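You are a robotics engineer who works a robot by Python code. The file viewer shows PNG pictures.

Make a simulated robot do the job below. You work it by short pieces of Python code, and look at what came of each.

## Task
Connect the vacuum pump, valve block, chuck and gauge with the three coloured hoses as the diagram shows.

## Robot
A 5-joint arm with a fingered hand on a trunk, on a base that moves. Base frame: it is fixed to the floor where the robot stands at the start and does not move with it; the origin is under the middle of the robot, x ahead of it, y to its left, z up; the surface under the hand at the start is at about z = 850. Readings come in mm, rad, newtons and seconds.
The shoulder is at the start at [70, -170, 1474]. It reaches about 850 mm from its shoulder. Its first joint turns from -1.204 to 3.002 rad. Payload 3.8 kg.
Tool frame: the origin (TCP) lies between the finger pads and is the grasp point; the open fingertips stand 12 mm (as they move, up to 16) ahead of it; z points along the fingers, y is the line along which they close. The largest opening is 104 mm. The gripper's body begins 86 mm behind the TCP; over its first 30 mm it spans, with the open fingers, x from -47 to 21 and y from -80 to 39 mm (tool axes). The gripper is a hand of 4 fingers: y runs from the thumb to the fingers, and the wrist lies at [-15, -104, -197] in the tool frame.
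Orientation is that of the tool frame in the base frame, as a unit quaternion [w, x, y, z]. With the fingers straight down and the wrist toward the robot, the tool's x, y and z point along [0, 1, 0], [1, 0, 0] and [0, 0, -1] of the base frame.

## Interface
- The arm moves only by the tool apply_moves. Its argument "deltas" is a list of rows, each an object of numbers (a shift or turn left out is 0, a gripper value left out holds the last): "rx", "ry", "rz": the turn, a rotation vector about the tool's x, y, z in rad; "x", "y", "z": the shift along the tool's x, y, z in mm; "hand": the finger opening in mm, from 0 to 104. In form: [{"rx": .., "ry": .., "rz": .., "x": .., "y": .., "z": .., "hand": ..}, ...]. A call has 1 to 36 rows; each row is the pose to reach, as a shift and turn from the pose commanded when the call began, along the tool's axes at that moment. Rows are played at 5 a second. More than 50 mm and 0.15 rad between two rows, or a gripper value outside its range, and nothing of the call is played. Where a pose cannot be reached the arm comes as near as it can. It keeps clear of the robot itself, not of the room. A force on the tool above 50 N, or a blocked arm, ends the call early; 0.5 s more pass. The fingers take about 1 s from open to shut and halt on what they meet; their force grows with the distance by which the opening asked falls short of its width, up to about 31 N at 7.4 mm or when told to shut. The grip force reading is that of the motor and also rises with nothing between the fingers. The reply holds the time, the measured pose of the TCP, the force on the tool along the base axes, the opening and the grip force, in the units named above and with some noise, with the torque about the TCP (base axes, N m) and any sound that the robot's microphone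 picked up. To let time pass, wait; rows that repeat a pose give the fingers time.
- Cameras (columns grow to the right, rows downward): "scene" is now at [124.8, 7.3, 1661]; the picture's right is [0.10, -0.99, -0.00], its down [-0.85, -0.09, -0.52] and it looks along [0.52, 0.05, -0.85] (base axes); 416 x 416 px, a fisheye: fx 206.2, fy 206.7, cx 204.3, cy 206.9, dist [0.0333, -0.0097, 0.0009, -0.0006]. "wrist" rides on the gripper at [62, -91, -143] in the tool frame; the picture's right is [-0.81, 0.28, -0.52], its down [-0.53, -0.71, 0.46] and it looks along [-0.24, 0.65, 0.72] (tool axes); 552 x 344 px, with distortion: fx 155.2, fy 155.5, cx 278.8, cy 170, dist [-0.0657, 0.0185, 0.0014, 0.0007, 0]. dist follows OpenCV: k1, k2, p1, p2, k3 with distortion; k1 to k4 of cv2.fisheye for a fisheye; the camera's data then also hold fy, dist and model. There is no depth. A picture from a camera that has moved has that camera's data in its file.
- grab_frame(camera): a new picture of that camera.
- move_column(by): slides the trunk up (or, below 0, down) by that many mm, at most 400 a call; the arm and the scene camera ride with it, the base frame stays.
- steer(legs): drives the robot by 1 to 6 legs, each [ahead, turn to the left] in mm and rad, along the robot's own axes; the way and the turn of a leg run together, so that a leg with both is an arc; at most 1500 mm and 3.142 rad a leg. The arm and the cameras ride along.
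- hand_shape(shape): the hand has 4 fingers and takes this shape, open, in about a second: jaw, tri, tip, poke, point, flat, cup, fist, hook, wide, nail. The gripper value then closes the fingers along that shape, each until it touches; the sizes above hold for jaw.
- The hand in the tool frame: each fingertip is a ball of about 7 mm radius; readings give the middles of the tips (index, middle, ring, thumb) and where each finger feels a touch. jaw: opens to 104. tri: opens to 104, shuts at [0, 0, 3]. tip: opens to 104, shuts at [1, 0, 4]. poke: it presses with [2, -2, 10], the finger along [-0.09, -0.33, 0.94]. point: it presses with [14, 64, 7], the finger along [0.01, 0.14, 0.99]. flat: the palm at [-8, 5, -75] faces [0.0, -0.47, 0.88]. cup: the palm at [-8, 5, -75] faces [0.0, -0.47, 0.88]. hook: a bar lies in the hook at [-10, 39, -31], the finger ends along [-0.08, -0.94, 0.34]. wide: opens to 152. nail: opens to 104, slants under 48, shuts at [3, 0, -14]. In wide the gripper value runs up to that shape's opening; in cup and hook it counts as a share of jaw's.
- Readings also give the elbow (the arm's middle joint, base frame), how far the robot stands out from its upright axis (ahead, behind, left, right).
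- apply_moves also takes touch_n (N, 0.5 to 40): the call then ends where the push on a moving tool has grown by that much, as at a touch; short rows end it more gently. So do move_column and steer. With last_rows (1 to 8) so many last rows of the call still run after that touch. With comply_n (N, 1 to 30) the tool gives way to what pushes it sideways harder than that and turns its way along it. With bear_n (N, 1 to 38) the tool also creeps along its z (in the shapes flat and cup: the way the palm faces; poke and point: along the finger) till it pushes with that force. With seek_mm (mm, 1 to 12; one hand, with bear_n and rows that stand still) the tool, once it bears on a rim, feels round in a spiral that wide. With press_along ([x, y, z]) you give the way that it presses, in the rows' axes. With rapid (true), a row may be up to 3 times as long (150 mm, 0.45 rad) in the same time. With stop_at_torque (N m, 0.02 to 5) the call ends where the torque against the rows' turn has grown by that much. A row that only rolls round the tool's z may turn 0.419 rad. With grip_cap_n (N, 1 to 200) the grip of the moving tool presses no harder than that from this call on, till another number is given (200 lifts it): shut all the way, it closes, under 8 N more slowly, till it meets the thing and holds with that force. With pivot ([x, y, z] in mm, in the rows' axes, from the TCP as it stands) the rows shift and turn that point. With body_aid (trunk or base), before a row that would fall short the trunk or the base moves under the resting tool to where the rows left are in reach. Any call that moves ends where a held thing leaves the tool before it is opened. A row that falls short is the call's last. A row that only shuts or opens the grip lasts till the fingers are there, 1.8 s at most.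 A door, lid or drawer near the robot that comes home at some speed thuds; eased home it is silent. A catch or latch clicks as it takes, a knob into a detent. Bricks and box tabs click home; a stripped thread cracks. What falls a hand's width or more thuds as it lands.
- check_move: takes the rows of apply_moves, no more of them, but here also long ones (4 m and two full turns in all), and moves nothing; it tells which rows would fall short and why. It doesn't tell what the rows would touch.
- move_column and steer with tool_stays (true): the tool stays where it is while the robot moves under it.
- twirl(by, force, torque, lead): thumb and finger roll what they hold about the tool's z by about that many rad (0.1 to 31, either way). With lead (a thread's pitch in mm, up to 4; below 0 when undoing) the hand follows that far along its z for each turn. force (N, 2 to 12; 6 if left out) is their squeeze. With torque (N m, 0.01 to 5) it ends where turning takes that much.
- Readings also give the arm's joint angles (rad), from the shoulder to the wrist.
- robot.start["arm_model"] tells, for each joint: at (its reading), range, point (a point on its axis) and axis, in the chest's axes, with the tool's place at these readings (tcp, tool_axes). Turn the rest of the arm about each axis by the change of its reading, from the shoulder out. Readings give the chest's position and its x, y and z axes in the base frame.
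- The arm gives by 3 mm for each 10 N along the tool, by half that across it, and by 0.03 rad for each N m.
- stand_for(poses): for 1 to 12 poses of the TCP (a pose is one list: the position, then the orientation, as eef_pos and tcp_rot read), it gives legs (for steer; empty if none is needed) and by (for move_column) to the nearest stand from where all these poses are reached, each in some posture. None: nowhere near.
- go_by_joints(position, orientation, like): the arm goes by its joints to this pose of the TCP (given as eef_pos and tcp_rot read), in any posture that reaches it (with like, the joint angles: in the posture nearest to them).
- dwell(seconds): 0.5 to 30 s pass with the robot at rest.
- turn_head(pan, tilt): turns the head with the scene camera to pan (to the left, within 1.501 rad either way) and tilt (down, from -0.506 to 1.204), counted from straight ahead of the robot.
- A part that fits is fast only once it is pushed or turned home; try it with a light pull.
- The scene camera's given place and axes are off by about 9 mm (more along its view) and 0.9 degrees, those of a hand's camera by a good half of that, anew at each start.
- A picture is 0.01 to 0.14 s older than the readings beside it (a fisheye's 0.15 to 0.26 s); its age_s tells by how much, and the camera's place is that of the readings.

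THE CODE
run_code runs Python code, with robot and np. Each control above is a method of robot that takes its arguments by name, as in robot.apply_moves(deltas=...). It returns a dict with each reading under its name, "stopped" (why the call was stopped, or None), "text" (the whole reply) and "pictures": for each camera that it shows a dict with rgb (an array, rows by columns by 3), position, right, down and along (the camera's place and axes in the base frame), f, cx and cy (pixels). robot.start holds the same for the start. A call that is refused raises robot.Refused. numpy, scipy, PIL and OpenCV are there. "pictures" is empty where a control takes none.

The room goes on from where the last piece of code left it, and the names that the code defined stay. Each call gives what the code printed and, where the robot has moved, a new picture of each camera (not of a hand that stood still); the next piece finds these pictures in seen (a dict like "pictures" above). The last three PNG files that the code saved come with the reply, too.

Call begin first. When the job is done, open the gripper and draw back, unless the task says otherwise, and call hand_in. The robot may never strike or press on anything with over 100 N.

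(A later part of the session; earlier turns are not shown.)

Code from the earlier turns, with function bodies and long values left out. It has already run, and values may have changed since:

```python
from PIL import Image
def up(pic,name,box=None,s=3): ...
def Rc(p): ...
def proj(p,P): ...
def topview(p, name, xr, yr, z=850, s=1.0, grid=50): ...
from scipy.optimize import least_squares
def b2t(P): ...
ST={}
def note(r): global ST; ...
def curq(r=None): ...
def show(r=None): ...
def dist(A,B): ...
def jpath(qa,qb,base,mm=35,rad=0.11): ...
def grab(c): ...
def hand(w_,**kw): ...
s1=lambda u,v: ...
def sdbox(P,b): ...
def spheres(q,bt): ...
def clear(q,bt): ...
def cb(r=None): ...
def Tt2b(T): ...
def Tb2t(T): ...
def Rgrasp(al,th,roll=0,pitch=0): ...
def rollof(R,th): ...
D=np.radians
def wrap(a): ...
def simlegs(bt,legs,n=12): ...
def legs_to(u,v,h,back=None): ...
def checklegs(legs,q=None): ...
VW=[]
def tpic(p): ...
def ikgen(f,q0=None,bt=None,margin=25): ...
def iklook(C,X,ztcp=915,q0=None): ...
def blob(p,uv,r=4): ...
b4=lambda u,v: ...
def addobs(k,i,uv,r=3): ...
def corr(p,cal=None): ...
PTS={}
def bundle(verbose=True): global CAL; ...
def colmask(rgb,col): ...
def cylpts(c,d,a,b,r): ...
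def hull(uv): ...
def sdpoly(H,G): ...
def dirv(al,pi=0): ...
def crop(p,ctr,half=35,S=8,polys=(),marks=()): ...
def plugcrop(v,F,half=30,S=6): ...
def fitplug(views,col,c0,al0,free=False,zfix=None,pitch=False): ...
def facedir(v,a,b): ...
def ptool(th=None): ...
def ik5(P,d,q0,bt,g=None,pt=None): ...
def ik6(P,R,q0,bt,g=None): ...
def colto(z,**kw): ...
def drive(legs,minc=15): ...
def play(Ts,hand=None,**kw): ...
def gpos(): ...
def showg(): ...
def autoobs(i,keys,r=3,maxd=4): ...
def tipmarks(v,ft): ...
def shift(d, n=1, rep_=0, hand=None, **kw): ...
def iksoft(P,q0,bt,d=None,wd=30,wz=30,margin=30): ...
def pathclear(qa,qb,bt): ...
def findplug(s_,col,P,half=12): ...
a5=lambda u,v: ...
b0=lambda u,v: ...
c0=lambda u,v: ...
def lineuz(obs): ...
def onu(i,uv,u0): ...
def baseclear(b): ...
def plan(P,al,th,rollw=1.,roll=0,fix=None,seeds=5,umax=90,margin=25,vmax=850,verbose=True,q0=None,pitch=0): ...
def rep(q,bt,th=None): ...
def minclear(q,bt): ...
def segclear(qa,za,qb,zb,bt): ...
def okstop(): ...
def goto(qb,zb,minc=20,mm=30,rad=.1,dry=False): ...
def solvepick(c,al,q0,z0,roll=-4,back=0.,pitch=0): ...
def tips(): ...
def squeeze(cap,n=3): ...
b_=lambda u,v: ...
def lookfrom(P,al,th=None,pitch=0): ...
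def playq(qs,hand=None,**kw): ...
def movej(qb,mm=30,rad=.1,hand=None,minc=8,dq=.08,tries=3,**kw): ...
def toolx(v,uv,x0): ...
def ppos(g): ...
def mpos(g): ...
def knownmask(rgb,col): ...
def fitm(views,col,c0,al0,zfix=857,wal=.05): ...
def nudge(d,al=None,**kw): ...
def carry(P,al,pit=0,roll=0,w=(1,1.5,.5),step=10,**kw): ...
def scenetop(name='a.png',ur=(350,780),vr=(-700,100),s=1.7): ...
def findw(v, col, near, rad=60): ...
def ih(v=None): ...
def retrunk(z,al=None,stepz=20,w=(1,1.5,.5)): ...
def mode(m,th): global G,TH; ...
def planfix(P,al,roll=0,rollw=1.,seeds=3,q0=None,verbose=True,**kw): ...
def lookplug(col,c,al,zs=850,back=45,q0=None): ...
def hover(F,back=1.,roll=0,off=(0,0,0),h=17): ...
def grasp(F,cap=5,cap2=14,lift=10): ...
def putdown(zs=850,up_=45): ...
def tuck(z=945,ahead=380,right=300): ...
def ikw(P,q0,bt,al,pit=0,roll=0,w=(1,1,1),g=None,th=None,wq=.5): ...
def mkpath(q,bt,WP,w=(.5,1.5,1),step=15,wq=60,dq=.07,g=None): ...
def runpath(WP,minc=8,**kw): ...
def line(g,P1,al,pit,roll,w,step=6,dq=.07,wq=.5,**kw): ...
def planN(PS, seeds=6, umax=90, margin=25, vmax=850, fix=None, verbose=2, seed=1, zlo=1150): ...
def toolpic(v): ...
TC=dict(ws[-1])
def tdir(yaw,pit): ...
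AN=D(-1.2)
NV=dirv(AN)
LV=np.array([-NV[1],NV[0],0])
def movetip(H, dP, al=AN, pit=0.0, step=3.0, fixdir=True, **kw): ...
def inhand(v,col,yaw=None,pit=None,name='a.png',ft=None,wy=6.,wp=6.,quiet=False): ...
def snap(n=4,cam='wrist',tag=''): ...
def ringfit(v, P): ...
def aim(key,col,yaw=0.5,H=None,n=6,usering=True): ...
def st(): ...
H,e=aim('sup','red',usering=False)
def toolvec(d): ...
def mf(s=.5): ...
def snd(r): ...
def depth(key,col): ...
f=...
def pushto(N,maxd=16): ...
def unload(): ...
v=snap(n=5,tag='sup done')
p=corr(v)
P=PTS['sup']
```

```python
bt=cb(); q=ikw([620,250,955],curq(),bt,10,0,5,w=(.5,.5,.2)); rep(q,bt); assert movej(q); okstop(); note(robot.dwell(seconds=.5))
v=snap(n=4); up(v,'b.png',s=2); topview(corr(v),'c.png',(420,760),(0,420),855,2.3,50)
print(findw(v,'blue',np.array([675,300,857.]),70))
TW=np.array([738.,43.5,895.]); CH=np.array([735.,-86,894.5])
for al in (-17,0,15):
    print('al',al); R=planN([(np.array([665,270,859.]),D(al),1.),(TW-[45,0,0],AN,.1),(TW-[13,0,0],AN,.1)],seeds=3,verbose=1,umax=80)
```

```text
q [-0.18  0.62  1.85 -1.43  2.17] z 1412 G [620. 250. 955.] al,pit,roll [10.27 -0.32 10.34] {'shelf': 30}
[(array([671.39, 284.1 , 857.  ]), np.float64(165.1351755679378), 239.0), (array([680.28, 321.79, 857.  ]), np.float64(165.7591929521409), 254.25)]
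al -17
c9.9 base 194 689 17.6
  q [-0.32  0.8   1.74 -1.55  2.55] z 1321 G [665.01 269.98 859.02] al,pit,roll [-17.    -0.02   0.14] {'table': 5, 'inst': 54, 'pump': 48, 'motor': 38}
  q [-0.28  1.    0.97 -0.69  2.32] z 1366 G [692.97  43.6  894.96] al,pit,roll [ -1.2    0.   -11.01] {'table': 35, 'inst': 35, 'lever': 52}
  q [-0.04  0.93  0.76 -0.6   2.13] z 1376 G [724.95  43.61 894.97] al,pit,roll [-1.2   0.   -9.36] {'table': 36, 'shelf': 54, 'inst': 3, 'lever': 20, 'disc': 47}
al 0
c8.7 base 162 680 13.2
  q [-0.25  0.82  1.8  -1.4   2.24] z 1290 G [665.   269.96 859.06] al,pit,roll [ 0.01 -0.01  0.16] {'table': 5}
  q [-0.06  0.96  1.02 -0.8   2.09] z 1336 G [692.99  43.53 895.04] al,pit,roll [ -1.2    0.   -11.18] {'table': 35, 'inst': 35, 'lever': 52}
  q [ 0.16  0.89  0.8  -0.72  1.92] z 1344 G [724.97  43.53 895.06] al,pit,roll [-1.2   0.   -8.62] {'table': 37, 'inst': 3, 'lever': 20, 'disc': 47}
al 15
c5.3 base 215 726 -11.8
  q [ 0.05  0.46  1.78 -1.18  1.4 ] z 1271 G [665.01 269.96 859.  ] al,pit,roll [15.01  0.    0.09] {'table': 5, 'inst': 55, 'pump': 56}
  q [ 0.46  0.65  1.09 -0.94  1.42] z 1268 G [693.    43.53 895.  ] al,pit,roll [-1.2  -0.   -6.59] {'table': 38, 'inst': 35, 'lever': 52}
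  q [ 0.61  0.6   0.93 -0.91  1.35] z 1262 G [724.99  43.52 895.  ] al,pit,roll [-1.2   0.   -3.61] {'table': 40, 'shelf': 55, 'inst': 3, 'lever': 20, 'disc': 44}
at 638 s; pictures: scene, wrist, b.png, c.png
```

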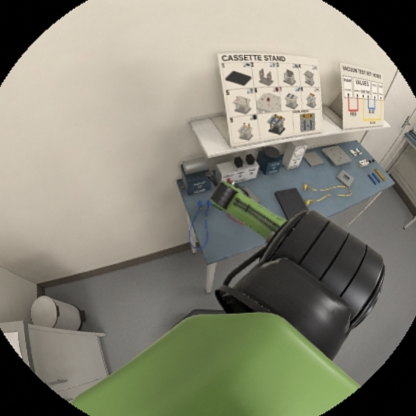

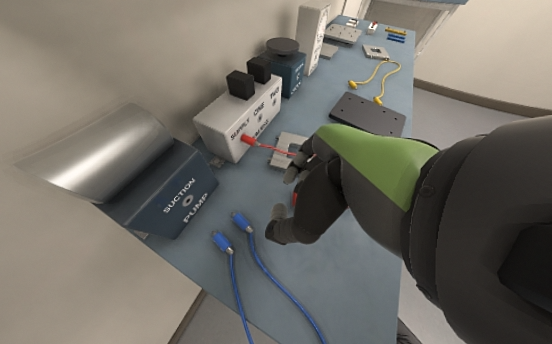

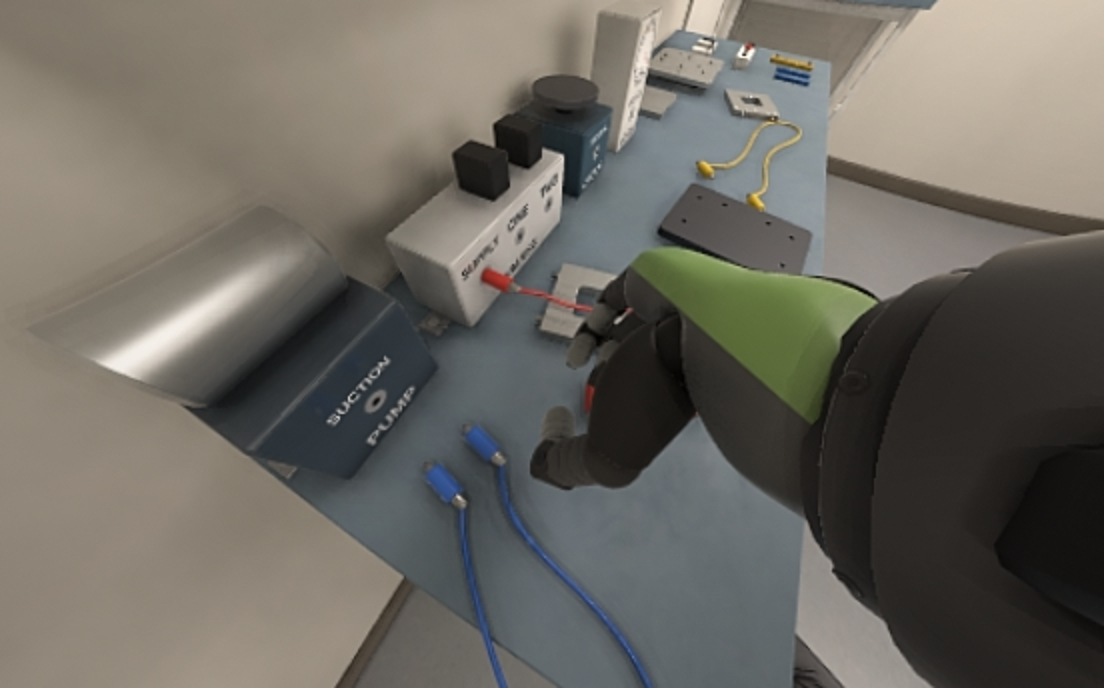

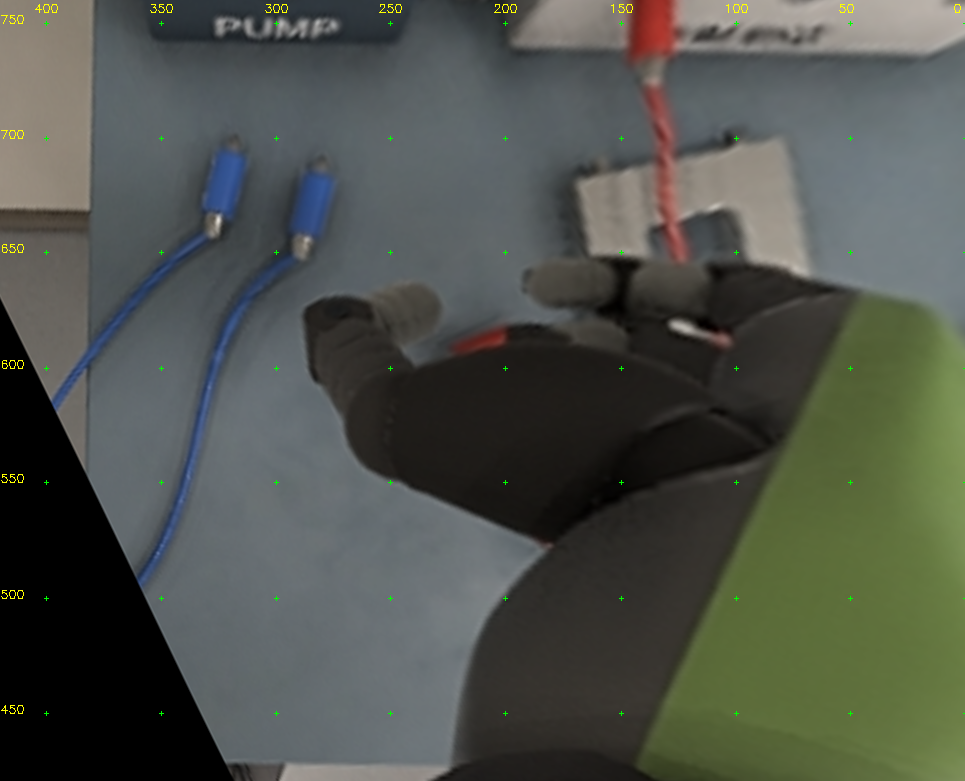

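```python
PU=PTS['pump']
R=planN([(np.array([665,255,859.]),D(-15),1.),(TW-[13,0,0],AN,.1),(CH-[13,0,0],AN,.1)],seeds=3,verbose=2,umax=90)
R2=planN([(np.array([665,255,859.]),D(-15),1.),(TW-[13,0,0],AN,.1),(PU-[13,0,0],AN,.1)],seeds=3,verbose=1,umax=90)
for al in (-30,-50,-75):
    print(al); R3=planN([(np.array([610,230,859.]),D(al),1.)],seeds=5,verbose=1,umax=300)
```

```text
c15.8 base 162 620 22.0
  q [-0.28  0.79  1.8  -1.66  2.56] z 1304 G [665.03 254.85 859.02] al,pit,roll [-14.99  -0.02   0.33] {'table': 5, 'inst': 55, 'pump': 50, 'motor': 40}
  q [-0.23  0.98  1.08 -0.89  2.32] z 1354 G [725.01  43.52 894.96] al,pit,roll [ -1.2    0.01 -11.43] {'table': 35, 'inst': 3, 'lever': 20, 'disc': 48}
  q [ 0.09  1.04  0.43 -0.44  2.02] z 1311 G [721.74 -85.85 894.71] al,pit,roll [ -1.19   0.03 -16.3 ] {'table': 32, 'inst': 6, 'lever': 24, 'disc': 12}
c9.8 base 99 608 28.1
  q [-0.17  0.77  1.54 -1.55  2.55] z 1334 G [664.99 255.01 859.01] al,pit,roll [-15.    -0.01   0.08] {'table': 5, 'inst': 55, 'pump': 50, 'motor': 40}
  q [-0.09  0.98  0.86 -0.84  2.25] z 1345 G [724.94  43.6  895.  ] al,pit,roll [ -1.2    0.01 -12.82] {'table': 34, 'inst': 3, 'lever': 20, 'disc': 49}
  q [-0.03  0.73  1.44 -1.36  2.3 ] z 1364 G [729.29 299.83 893.23] al,pit,roll [-1.2 -0.   4.2] {'table': 37, 'inst': -1, 'pump': -1, 'motor': 11}
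-30
c0.7 base 274 840 5.6
  q [-0.3   0.8   1.25 -1.09  2.55] z 1401 G [609.99 230.03 859.  ] al,pit,roll [-30.    -0.     0.01] {'table': 5}
-50
c1.2 base 233 840 3.6
  q [ 0.02  0.76  1.21 -1.49  2.55] z 1346 G [610. 230. 859.] al,pit,roll [-50.    -0.     0.01] {'table': 5, 'pump': 54, 'motor': 47}
-75
c17.6 base 64 840 24.2
  q [ 0.68  1.04  0.43 -1.67  2.57] z 1178 G [607.9  230.17 859.42] al,pit,roll [-74.82   0.04   2.03] {'table': 4, 'inst': 51, 'pump': 38, 'motor': 21}
at 638 s; pictures: none, as the robot has not moved
```

```python
bt=cb(); q=ikw([520,270,975],curq(),bt,40,0,5,w=(.3,.5,.2)); rep(q,bt); assert movej(q); okstop()
legs=legs_to(162,618,D(22)); print(legs,checklegs(legs)); r=drive(legs); show(); okstop()
note(robot.turn_head(pan=-0.9,tilt=1.0))
im=scenetop('a.png',(380,800),(-350,460),1.4)
```

```text
q [-0.67  0.89  2.18 -1.09  2.16] z 1413 G [520. 270. 975.] al,pit,roll [40.12 -0.26  7.39] {}
[[0, 0.5611217464228608], [152.71278279450516, 0], [0, -0.5595496334100845]] {'table': 117, 'shelf': 95, 'wall': 135, 'inst': 100, 'gauge': 447, 'lever': 229, 'disc': 333, 'pump': 95, 'motor': 96, 'brk': 141, 'leg': 43, 'cab': 247, 'edge': -23}
NOT MOVED base {'table': 117, 'shelf': 95, 'wall': 135, 'inst': 100, 'gauge': 447, 'lever': 229, 'disc': 333, 'pump': 95, 'motor': 96, 'brk': 141, 'leg': 43, 'cab': 247, 'edge': -23}
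t 639.9 stop: None | tcp(t) [523.6  273.48 959.2 ] F(t) [0.15 0.48 0.1 ] M [ 0.01 -0.03  0.01] w 28.7 gf 0.0 | q [-0.67  0.89  2.18 -1.11  2.15] base(t) [ 72.37 494.36] hd 21.9 z 1413.4
at 641 s; pictures: scene, wrist, a.png
```

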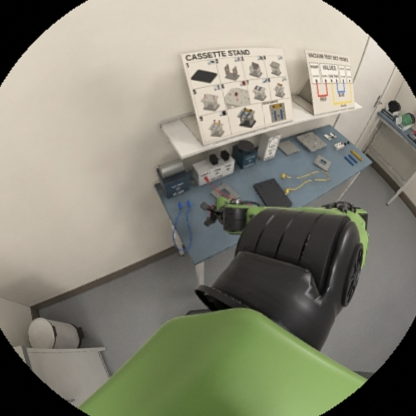

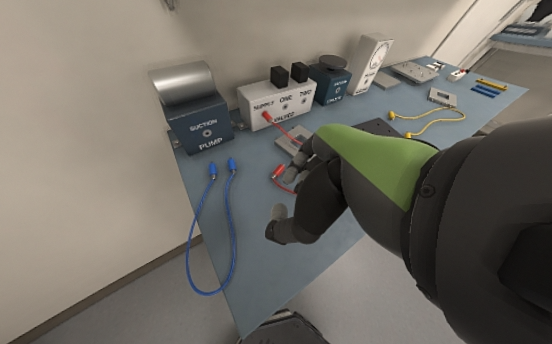

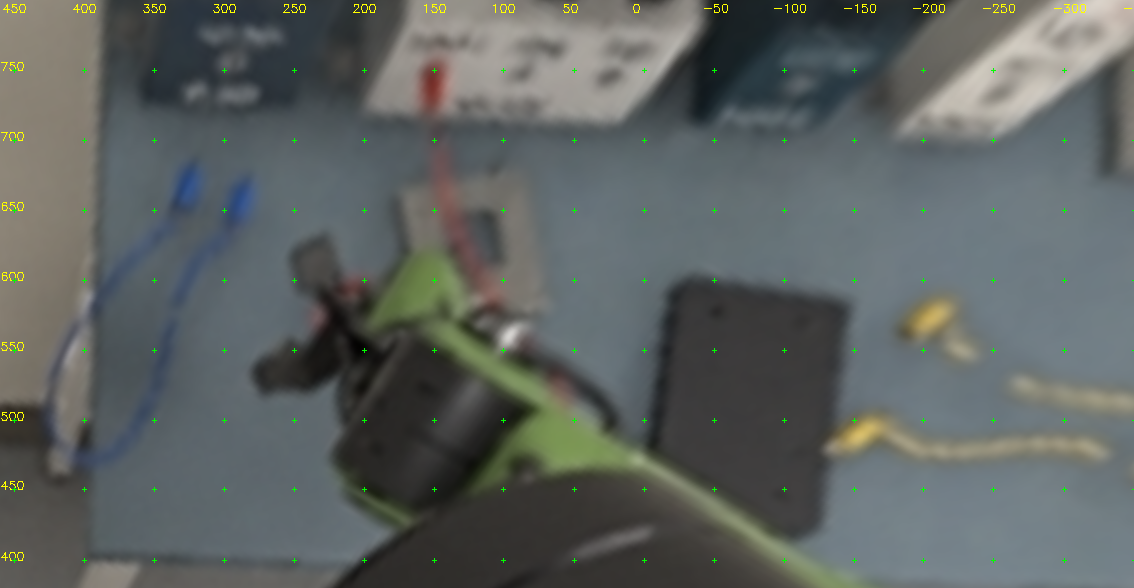

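```python
def baseclear(b):
    u,v=b[:2]
    return dict(leg=np.hypot(u-443,v-345)-345,cab=1200-v-335,edge=np.hypot(max(414-u,0),max(v-390,0))-275,wallb=845-u-345)
legs=legs_to(162,618,D(22)); print(legs,checklegs(legs)); r=drive(legs); show(); okstop()
mode('tip',4); hand(2); tips()
bt=cb(); GC=np.array([0,5.,3.5])
q=curq()
for P in ([628,338,890],[628,338,861],[615,290,861]):
    q=ikw(P,q,bt,20,0,6,w=(.1,.5,.7),g=GC); rep(q,bt)
```

```text
[[0, 0.5611217464228608], [152.71278279450516, 0], [0, -0.5595496334100845]] {'table': 117, 'shelf': 95, 'wall': 135, 'inst': 100, 'gauge': 447, 'lever': 229, 'disc': 333, 'pump': 95, 'motor': 96, 'brk': 141, 'leg': 43, 'cab': 247, 'edge': 63, 'wallb': 338}
t 645.6 stop: None | tcp(t) [613.86 395.29 958.4 ] F(t) [-0.41 -0.29 -0.1 ] M [ 0.02  0.04 -0.05] w 28.7 gf 0.0 | q [-0.67  0.89  2.18 -1.1   2.15] base(t) [163.81 617.26] hd 21.9 z 1412.3
   w 55.8 gf 0.1 tips [[0.6, 51.8, 4.6], [-8.9, -3.4, -47.6], [0.4, -12.8, 3.2]] touch None
  q [-0.26  0.6   1.83 -1.62  1.86] z 1412 G [626.71 343.33 890.5 ] al,pit,roll [15.57  0.3   4.01] {'table': 55}
  q [-0.27  0.57  1.74 -1.49  1.8 ] z 1412 G [626.4  343.22 861.66] al,pit,roll [19.08  0.03  5.67] {'table': 27}
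  q [-0.37  0.66  1.74 -1.42  1.92] z 1412 G [613.54 295.3  861.28] al,pit,roll [17.3   1.26  1.71] {'table': 25}
at 653 s; pictures: scene, wrist
```

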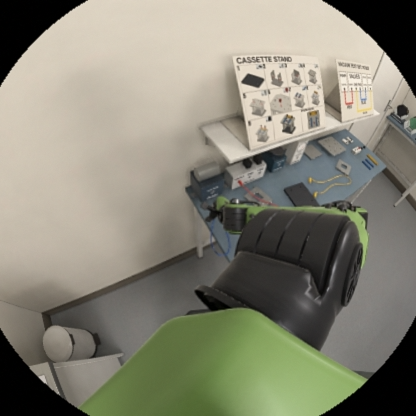

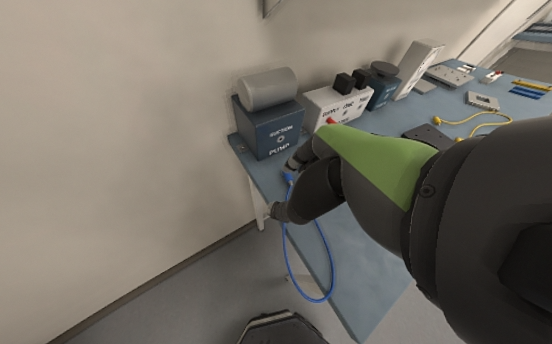

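```python
print(snd(ST)); note(robot.apply_moves(deltas=[{'hand':26.}]*3)); tips(); note(robot.apply_moves(deltas=[{'hand':4.}]*4)); tips()
```

```text
[]
   w 26.0 gf 0.0 tips [[0.3, 19.8, 4.1], [-8.5, -4.2, -47.5], [0.1, -20.3, 3.0]] touch None
   w 3.6 gf 0.0 tips [[0.6, 8.8, 4.0], [-8.5, -4.2, -47.5], [0.1, -9.8, 4.1]] touch None
at 658 s; pictures: scene, wrist
```

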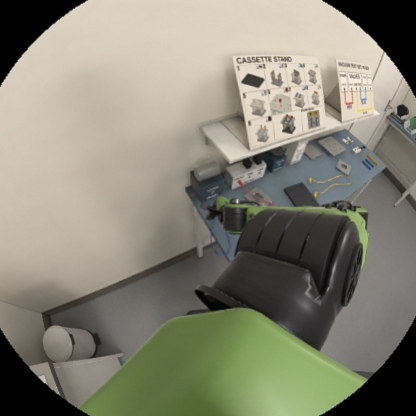

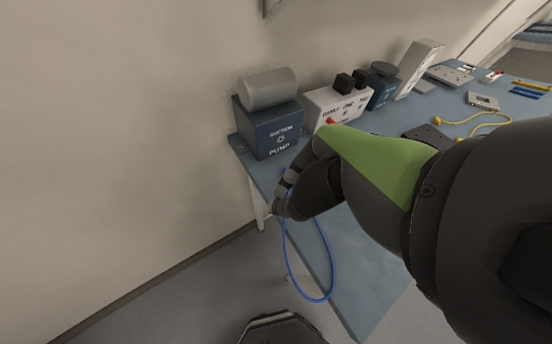

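```python
GC=np.array([.6,8.8,4.]); bt=cb()
q=ikw([622,336,900],curq(),bt,18,0,5,w=(.1,.5,.7),g=GC); rep(q,bt); assert movej(q); okstop()
assert line(GC,[622,336,866],18,0,5,(.1,.5,.7),step=6,touch_n=4.); okstop(); print(ppos(GC))
note(robot.move_column(by=-8.,touch_n=1.5)); print(ppos(GC),mpos(GC),ST['stopped']); tips()
v=snap(n=2); up(v,'b.png',(150,80,400,290),4)
```

```text
q [-0.28  0.61  1.89 -1.66  1.88] z 1412 G [619.18 344.82 901.14] al,pit,roll [14.94  0.26  3.5 ] {}
[622.07 336.63 866.21]
[619.79 335.05 859.71] [622.   335.98 858.94] None
   w 3.6 gf 0.1 tips [[0.6, 8.8, 4.0], [-8.5, -4.2, -47.5], [0.1, -9.8, 4.1]] touch None
at 663 s; pictures: scene, wrist, b.png
```

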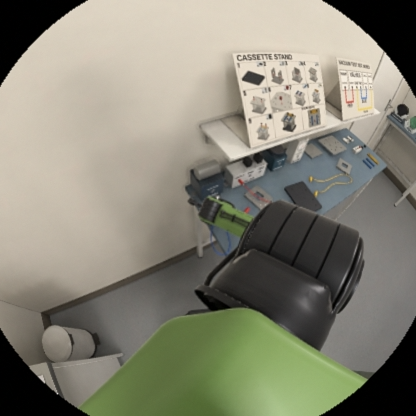

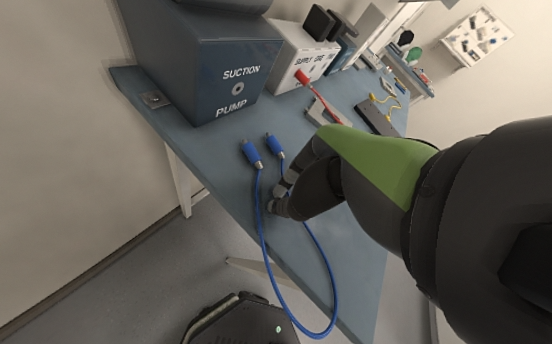

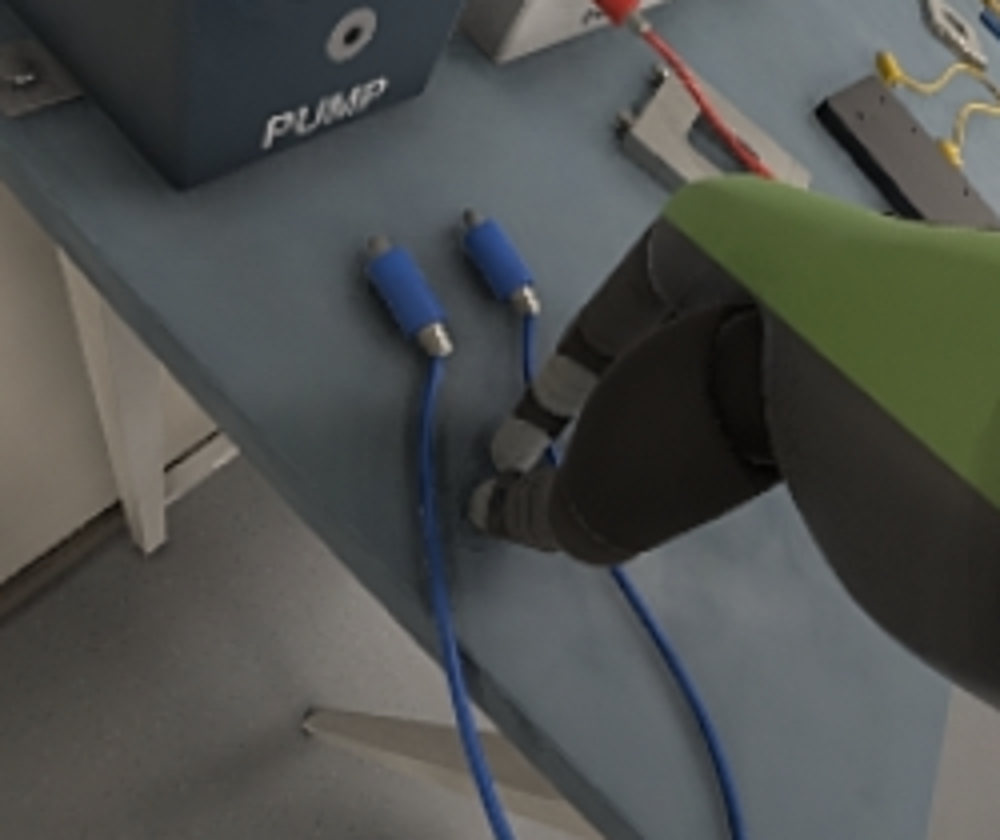

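```python
z=mpos(GC)[2]
r=line(GC,[624,287,z],17,0,4,(.1,.5,.7),step=4); okstop(); print(ppos(GC),b2t(ST['ft_force']))
r=line(GC,[620,295,z+45],17,0,4,(.1,.5,.7),step=8); okstop(); note(robot.dwell(seconds=.5))
v=snap(n=3); topview(corr(v),'c.png',(480,760),(140,440),855,3,50); print(findw(v,'blue',np.array([670,285,857.]),70))
```

```text
[622.86 285.81 858.37] [-0.26  0.82  0.1 ]
[(array([674.12, 252.34, 857.  ]), np.float64(168.7349007171137), 296.25), (array([680.34, 320.85, 857.  ]), np.float64(163.8130210651401), 268.5)]
at 668 s; pictures: scene, wrist, c.png
```

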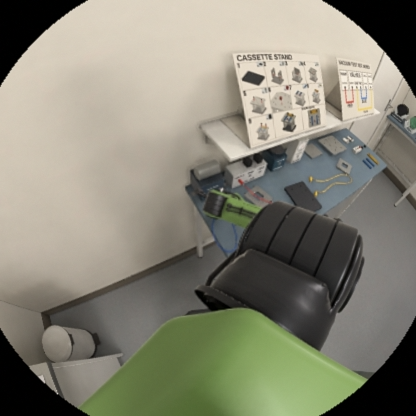

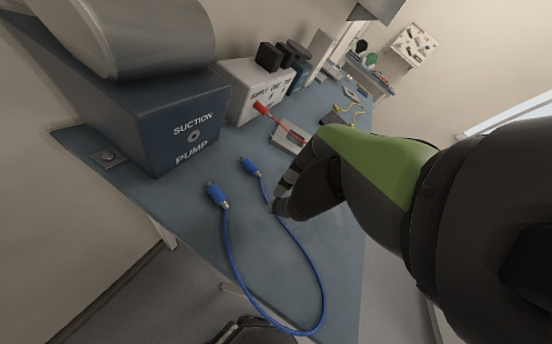

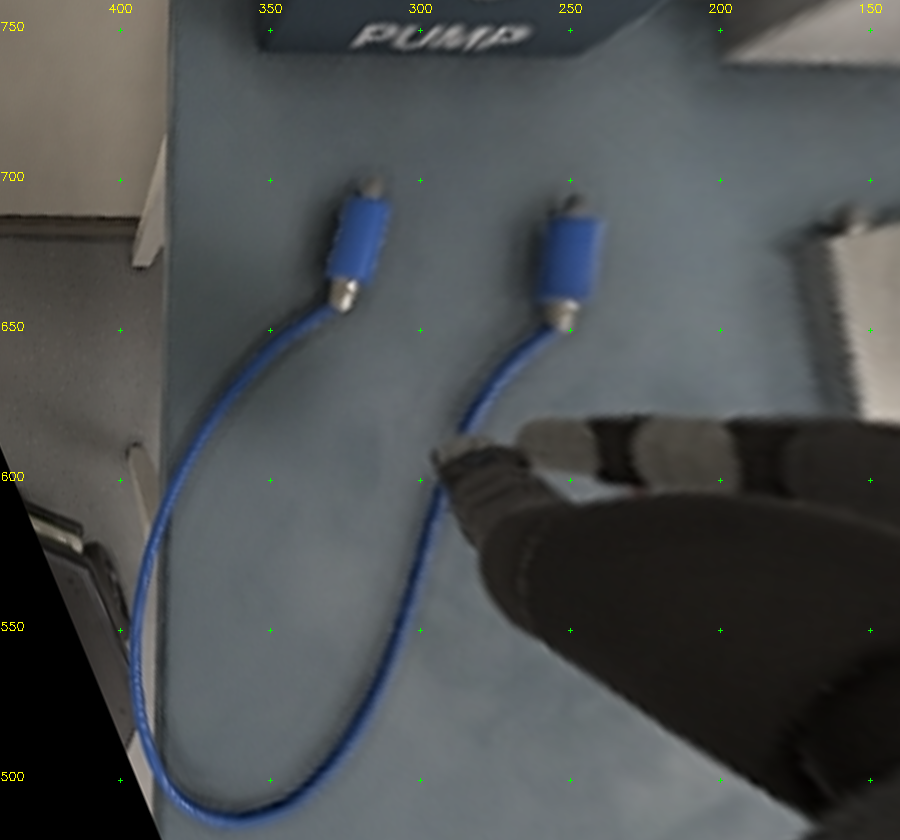

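```python
note(robot.move_column(by=20.)); okstop()
mode('nail',28); note(robot.apply_moves(deltas=[{'hand':24.}]*4)); tips()
F=lookplug('blue',np.array([674,252.]),D(-7),q0=R[0][1][0][0])
F=hover(F); showg()
```

```text
w 24.3 gf 0.0 tips [[2.8, 20.9, -13.6], [-8.5, -4.2, -47.5], [1.6, -19.4, -14.7]] touch None
  c4.0 q [-0.33  0.82  1.8  -1.54  2.5 ] base 163 619 22 z1308 al,pit,roll [-7.   -0.    0.03] {'table': 5, 'inst': 51, 'pump': 51, 'motor': 43}
goto: clearance 47, 4 steps
found [(array([675., 254., 857.]), 171, 291.75)]
{'c': array([672.86, 255.09, 857.  ]), 'al': -0.16202475077138143, 'L': 25.0, 'r': 7.0, 'pitch': 0.0, 'rms': 0.12} -9.283334395859185
  q [-0.31  0.81  1.83 -1.61  2.51] z 1300 G [671.87 255.25 859.  ] al,pit,roll [-9.28  0.    0.  ] {'table': 5, 'inst': 51, 'pump': 51, 'motor': 42}
goto: clearance 43, 2 steps
hover fit [671.82 254.85 857.  ] -8.6 0.167 d [-0.16 -0.19  0.  ]
t 680.2 stop: None | tcp(t) [675.85 253.72 861.8 ] F(t) [ 0.41 -0.03  0.3 ] M [ 0.04 -0.01  0.01] w 24.3 gf 0.1 | q [-0.31  0.81  1.83 -1.6   2.51] base(t) [163.25 616.81] hd 22.0 z 1319.2
   G [670.99 255.2  876.1 ] al,pit,roll [-8.98 -0.26 -0.  ]
at 680 s; pictures: scene, wrist, a.png
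```

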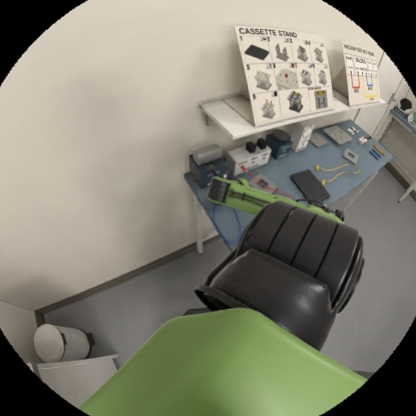

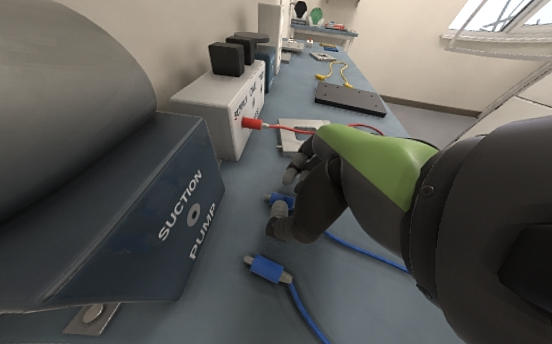

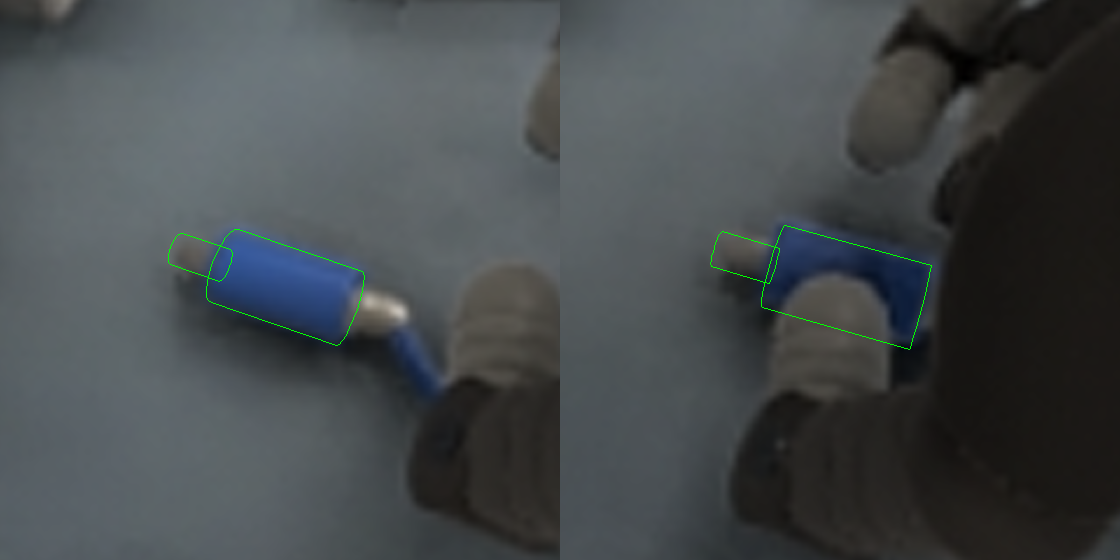

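```python
grasp(F,cap2=20)
n0=len(VW)
for i in (n0-2,n0-1): a=inhand(VW[i],'blue',pit=0,name=None,ft=VW[i]['ft'])
YAW=a['yaw']
note(robot.move_column(by=45.)); okstop(); tips()
qs=mkpath(curq(),cb(),[([660,240,925],-5),([650,150,925],0),([660,44,920],-1)],w=(1.5,2,.2),step=12)
```

```text
t 682.8 stop: the force on the tool changed by as much as was asked; the commanded pose is now the measured one | tcp(t) [676.28 254.74 842.6 ] F(t) [ 0.36 -0.85  2.5 ] M [0.03 0.01 0.01] w 24.3 gf 0.0 | q [-0.31  0.82  1.84 -1.61  2.51] base(t) [163.48 616.21] hd 22.0 z 1297.1
   G [671.38 256.29 856.88] al,pit,roll [-9.03 -0.06 -0.24]
   w 24.3 gf 0.0 tips [[2.5, 20.7, -14.0], [-8.3, -4.7, -47.3], [2.7, -19.9, -14.3]] touch [None, [-11.1, 1.2, -23.9], None, [-1.9, -21.8, -6.5]]
   w 9.2 gf 2.6 tips [[4.8, 11.4, -12.8], [-8.1, -4.6, -51.6], [3.0, -14.1, -15.0]] touch [[2.6, 6.0, -13.3], None, None, [2.2, -9.6, -12.9]]
   w 7.8 gf 9.2 tips [[4.0, 10.4, -12.6], [-7.9, -2.8, -58.2], [3.6, -12.3, -15.4]] touch [[4.5, 6.1, -13.0], None, None, [2.9, -8.2, -14.3]]
t 686.2 stop: None | tcp(t) [677.03 255.44 855.1 ] F(t) [-0.63 -0.01 -0.4 ] M [0.   0.04 0.  ] w 7.8 gf 9.2 | q [-0.31  0.82  1.83 -1.61  2.51] base(t) [163.41 616.66] hd 22.0 z 1309.7
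   G [672.12 256.96 869.38] al,pit,roll [-9.01 -0.05 -0.13]
in hand c [  2.67  -0.86 -13.54] yaw 1.1 pitch -0.0 cost 2.69 mid [  3.9   -1.35 -13.9 ]
in hand c [  2.18  -0.45 -12.79] yaw 1.6 pitch 0.0 cost 1.85 mid [  3.8   -0.95 -14.  ]
   w 7.9 gf 8.7 tips [[4.3, 10.2, -13.0], [-7.8, -2.5, -59.0], [3.6, -12.3, -15.4]] touch [[3.5, 5.9, -12.9], None, None, [3.1, -7.7, -14.1]]
  q [-0.39  0.88  1.88 -1.61  2.51] z 1355 G [660. 240. 925.] al,pit,roll [-6.35 -0.93 -3.9 ] {'shelf': 59}
  q [-0.6   1.07  1.74 -1.41  2.62] z 1355 G [650. 150. 925.] al,pit,roll [ -2.29  -1.4  -13.07] {}
  q [-0.63  1.14  1.42 -1.11  2.65] z 1355 G [660.  44. 920.] al,pit,roll [ -2.42  -0.83 -17.22] {'table': 57}
rows 19 min clearance 57
at 687 s; pictures: scene, wrist, b.png
```

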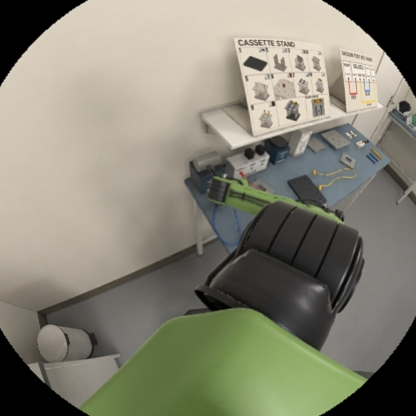

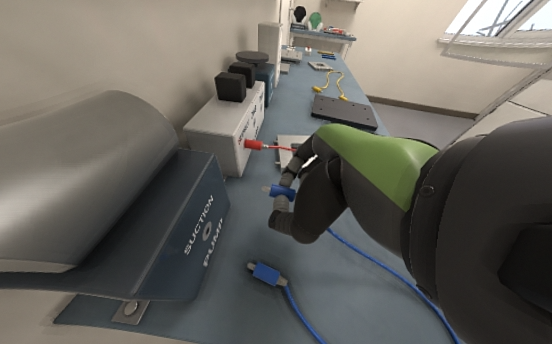

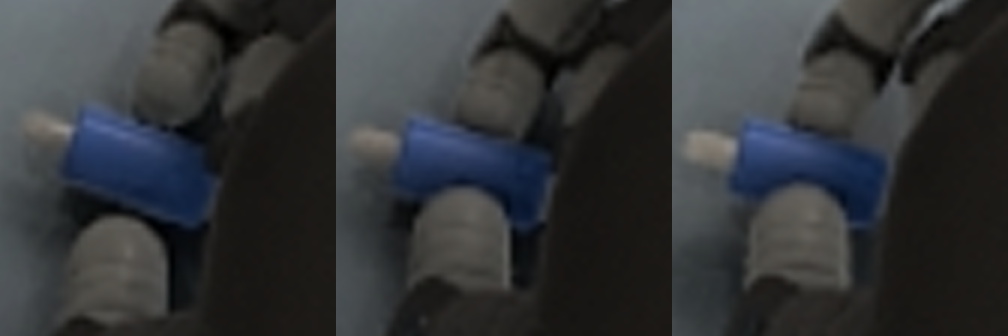

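```python
r=playq(qs); assert r; okstop(); note(robot.dwell(seconds=.5)); showg(); tips()
v=snap(n=4); up(v,'b.png',s=2); H=inhand(v,'blue',yaw=1.3)
im=scenetop('c.png',(380,800),(-350,460),1.4)
```

```text
t 692.4 stop: None | tcp(t) [665.81  40.16 906.  ] F(t) [-0.52 -0.99 -0.8 ] M [-0.01  0.   -0.03] w 7.8 gf 8.6 | q [-0.62  1.14  1.42 -1.11  2.65] base(t) [162.79 615.38] hd 22.0 z 1355.2
   G [661.11  45.27 919.5 ] al,pit,roll [ -2.73  -0.71 -17.15]
   w 7.8 gf 8.6 tips [[4.3, 10.2, -13.0], [-7.8, -2.5, -59.0], [3.9, -14.4, -14.5]] touch [[4.1, 5.6, -13.2], None, None, [4.2, -8.7, -14.2]]
in hand c [  3.49  -1.53 -12.67] yaw 1.3 pitch 6.3 cost 4.07 mid [  4.1   -2.1  -13.75]
at 692 s; pictures: scene, wrist, b.png, a.png, c.png
```

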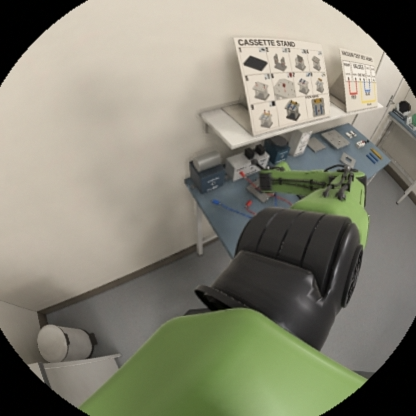

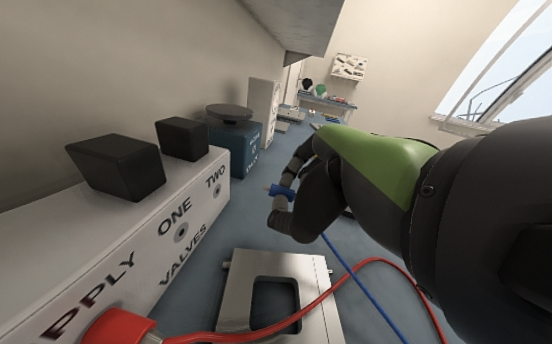

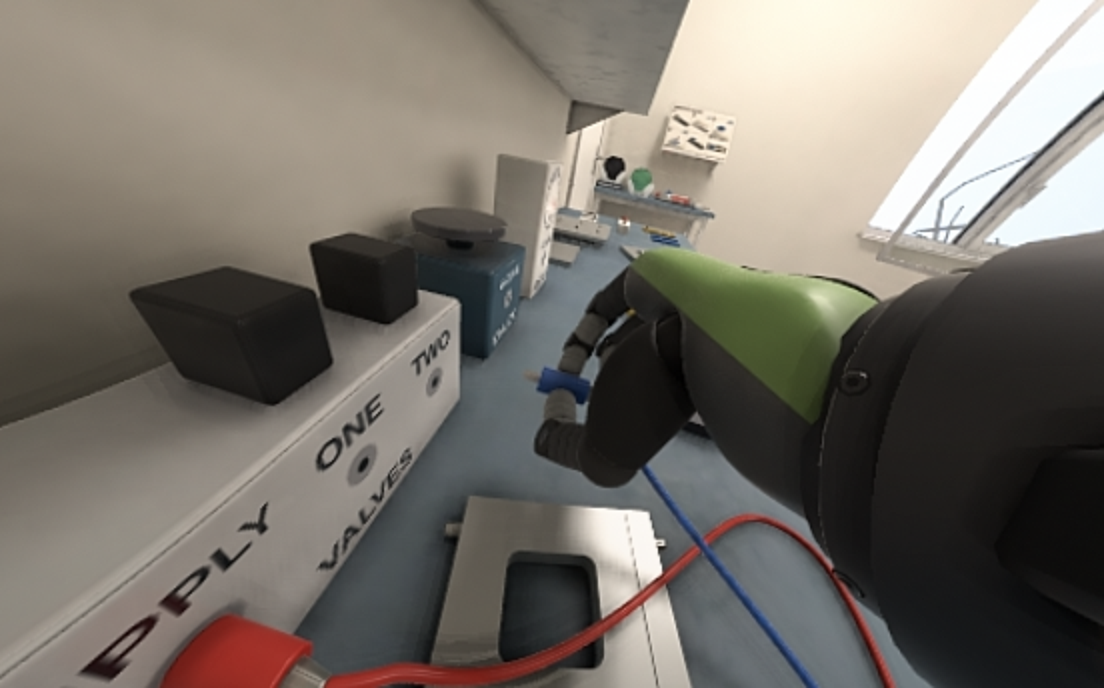

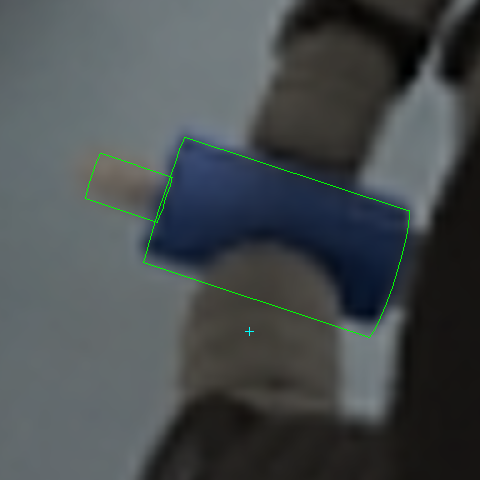

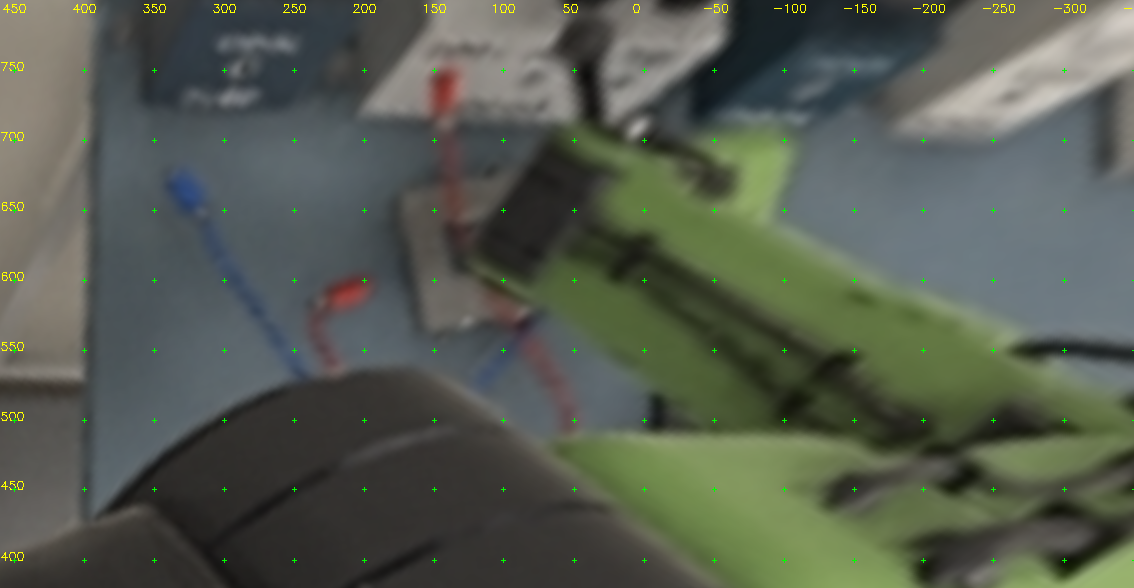

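```python
bt=cb(); q0=R[0][1][2][0]
for z in (1200,1230,1260,1290,1320,1350):
    b=bt.copy(); b[3]=z
    for u in (680,724):
        q,e=ik5(np.array([u,-86,895.]),dirv(AN,D(-3)),np.array([0,1.05,.7,-.6,2.1]),b); rep(q,b); 
        if e>.01: print('   err',e)
```

```text
q [-0.94  1.47  1.18 -1.08  2.81] z 1200 G [680. -86. 895.] al,pit,roll [ -1.2   -3.   -41.91] {'table': 17, 'inst': 31, 'lever': 48, 'disc': 53}
  q [-0.51  1.33  1.03 -0.92  2.43] z 1200 G [724. -86. 895.] al,pit,roll [ -1.2   -3.   -34.37] {'table': 21, 'inst': 5, 'lever': 3, 'disc': 9}
  q [-0.77  1.36  1.12 -0.95  2.69] z 1230 G [680. -86. 895.] al,pit,roll [ -1.2   -3.   -34.22] {'table': 21, 'inst': 37, 'lever': 47, 'disc': 53}
  q [-0.36  1.24  0.94 -0.83  2.31] z 1230 G [724. -86. 895.] al,pit,roll [ -1.2  -3.  -29.2] {'table': 24, 'inst': 5, 'lever': 2, 'disc': 9}
  q [-0.61  1.26  1.03 -0.84  2.55] z 1260 G [680. -86. 895.] al,pit,roll [ -1.2   -3.   -28.29] {'table': 25, 'inst': 45, 'lever': 46, 'disc': 53}
  q [-0.22  1.16  0.82 -0.74  2.21] z 1260 G [724. -86. 895.] al,pit,roll [ -1.2   -3.   -24.73] {'table': 27, 'inst': 4, 'lever': 6, 'disc': 9}
  q [-0.45  1.17  0.91 -0.73  2.43] z 1290 G [680. -86. 895.] al,pit,roll [ -1.2   -3.   -23.57] {'table': 28, 'inst': 48, 'lever': 48, 'disc': 53}
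  q [-0.07  1.09  0.65 -0.62  2.09] z 1290 G [724. -86. 895.] al,pit,roll [ -1.2   -3.   -20.58] {'table': 30, 'inst': 4, 'lever': 12, 'disc': 9}
  q [-0.3   1.09  0.76 -0.61  2.3 ] z 1320 G [680. -86. 895.] al,pit,roll [ -1.2   -3.   -19.53] {'table': 31, 'inst': 48, 'lever': 51, 'disc': 53}
  q [ 0.2   1.01  0.33 -0.42  1.89] z 1320 G [724. -86. 895.] al,pit,roll [ -1.2   -3.   -15.75] {'table': 33, 'shelf': 55, 'inst': 4, 'gauge': 59, 'lever': 20, 'disc': 9}
  q [-0.1   1.01  0.53 -0.46  2.14] z 1350 G [680. -86. 895.] al,pit,roll [ -1.2   -3.   -15.75] {'table': 33, 'inst': 48, 'lever': 54, 'disc': 53}
  q [ 0.27  0.98  0.21 -0.33  1.85] z 1350 G [716.41 -76.72 902.38] al,pit,roll [ -1.05  -2.84 -13.27] {'table': 42, 'shelf': 43, 'inst': 12, 'lever': 35, 'disc': 17}
   err 14.121878866052183
at 692 s; pictures: none, as the robot has not moved
```

```python
bt=cb()
for z in (1355,1380,1400,1420):
    b=bt.copy(); b[3]=z
    for u in (680,728):
        q,e=ik5(np.array([u,43.5,895.]),dirv(AN,D(-5)),np.array([0,1.0,1.,-.8,2.3]),b); rep(q,b)
        if e>.01: print('   err',e)
print(ringfit(v,PTS['two']),ringfit(v,PTS['one']))
```

```text
q [-0.43  1.03  1.26 -1.03  2.4 ] z 1355 G [680.   43.5 895. ] al,pit,roll [ -1.2   -5.   -15.56] {'table': 33, 'inst': 47}
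  q [-0.17  0.96  1.07 -0.97  2.19] z 1355 G [728.   43.5 895. ] al,pit,roll [ -1.2   -5.   -13.41] {'table': 35, 'shelf': 53, 'inst': -1, 'lever': 17, 'disc': 47}
  q [-0.36  0.97  1.16 -0.95  2.35] z 1380 G [680.   43.5 895. ] al,pit,roll [ -1.2   -5.   -12.43] {'table': 35, 'inst': 47}
  q [-0.1   0.91  0.95 -0.88  2.15] z 1380 G [728.   43.5 895. ] al,pit,roll [ -1.2   -5.   -10.55] {'table': 36, 'shelf': 46, 'inst': -1, 'lever': 17, 'disc': 45}
  q [-0.3   0.93  1.07 -0.88  2.31] z 1400 G [680.   43.5 895. ] al,pit,roll [ -1.2   -5.   -10.12] {'table': 37, 'inst': 47}
  q [-0.04  0.88  0.84 -0.8   2.11] z 1400 G [728.   43.5 895. ] al,pit,roll [-1.2  -5.   -8.33] {'table': 38, 'shelf': 39, 'inst': -1, 'lever': 17, 'disc': 44}
  q [-0.23  0.89  0.97 -0.8   2.26] z 1420 G [680.   43.5 895. ] al,pit,roll [-1.2  -5.   -7.93] {'table': 38, 'inst': 47}
  q [ 0.04  0.84  0.7  -0.7   2.06] z 1420 G [728.   43.5 895. ] al,pit,roll [-1.2  -5.   -6.09] {'table': 39, 'shelf': 32, 'inst': -1, 'lever': 16, 'disc': 43}
(array([-1.65,  0.73]), np.float64(4.885560555462892)) (array([1.16, 0.58]), np.float64(5.114765903425084))
at 692 s; pictures: none, as the robot has not moved
```

```python
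PTS['two']=np.array([737.,43.4,894.7]); vA=v
assert colto(1385); okstop()
runpath([([678,43.5,897],-1.5)],w=(2,2,.1),step=10); note(robot.dwell(seconds=.5)); vB=snap(n=6,tag='two')
def refine(key,vs,apply=True,w0=(1.,1.5,1.5)):
    P0=PTS[key].copy(); ob=[]
    for v in vs:
        p=corr(v); d,rms=ringfit(v,P0); ob.append((p,proj(p,P0)+d)); print('   off',d,'rms %.1f'%rms)
    o=least_squares(lambda x:np.r_[np.concatenate([(proj(p,P0+x)-uv)/.4 for p,uv in ob]),x/np.array(w0)],np.zeros(3)); print(key,P0+o.x,o.fun[:-3]*.4)
    if apply: PTS[key]=P0+o.x
refine('two',[vA,vB]); refine('one',[vA,vB],apply=False)
H,e=aim('two','blue',yaw=1.3); showg()
```

```text
q [-0.41  0.99  1.17 -0.86  2.5 ] z 1384 G [677.99  43.5  897.01] al,pit,roll [-1.59  0.64 -8.67] {'table': 39, 'inst': 50}
rows 6 min clearance 39
   off [0.49 0.52] rms 5.1
   off [0.16 0.35] rms 4.9
two [736.68  43.39 894.17] [-0.21 -0.12  0.15  0.05]
   off [1.16 0.58] rms 5.1
   off [0.21 0.9 ] rms 5.2
one [737.56 103.9  894.21] [-0.56  0.12  0.47 -0.21]
in hand c [  3.74  -1.84 -12.69] yaw 1.3 pitch 8.8 cost 3.71 mid [  3.55  -2.4  -13.9 ]
ring px off [-0.16 -0.04] rms 4.8 | hole-tip: gap 37.1 left -0.6 up -6.0 | plug al 1.4 pit 8.7
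t 695.8 stop: None | tcp(t) [683.62  40.07 883.2 ] F(t) [-0.43 -0.7  -0.7 ] M [-0.   -0.01  0.01] w 6.9 gf 9.2 | q [-0.42  0.99  1.17 -0.85  2.49] base(t) [162.42 616.86] hd 22.0 z 1383.8
   G [678.47  43.06 897.16] al,pit,roll [-1.09  0.42 -8.85]
at 696 s; pictures: scene, wrist, a.png
```

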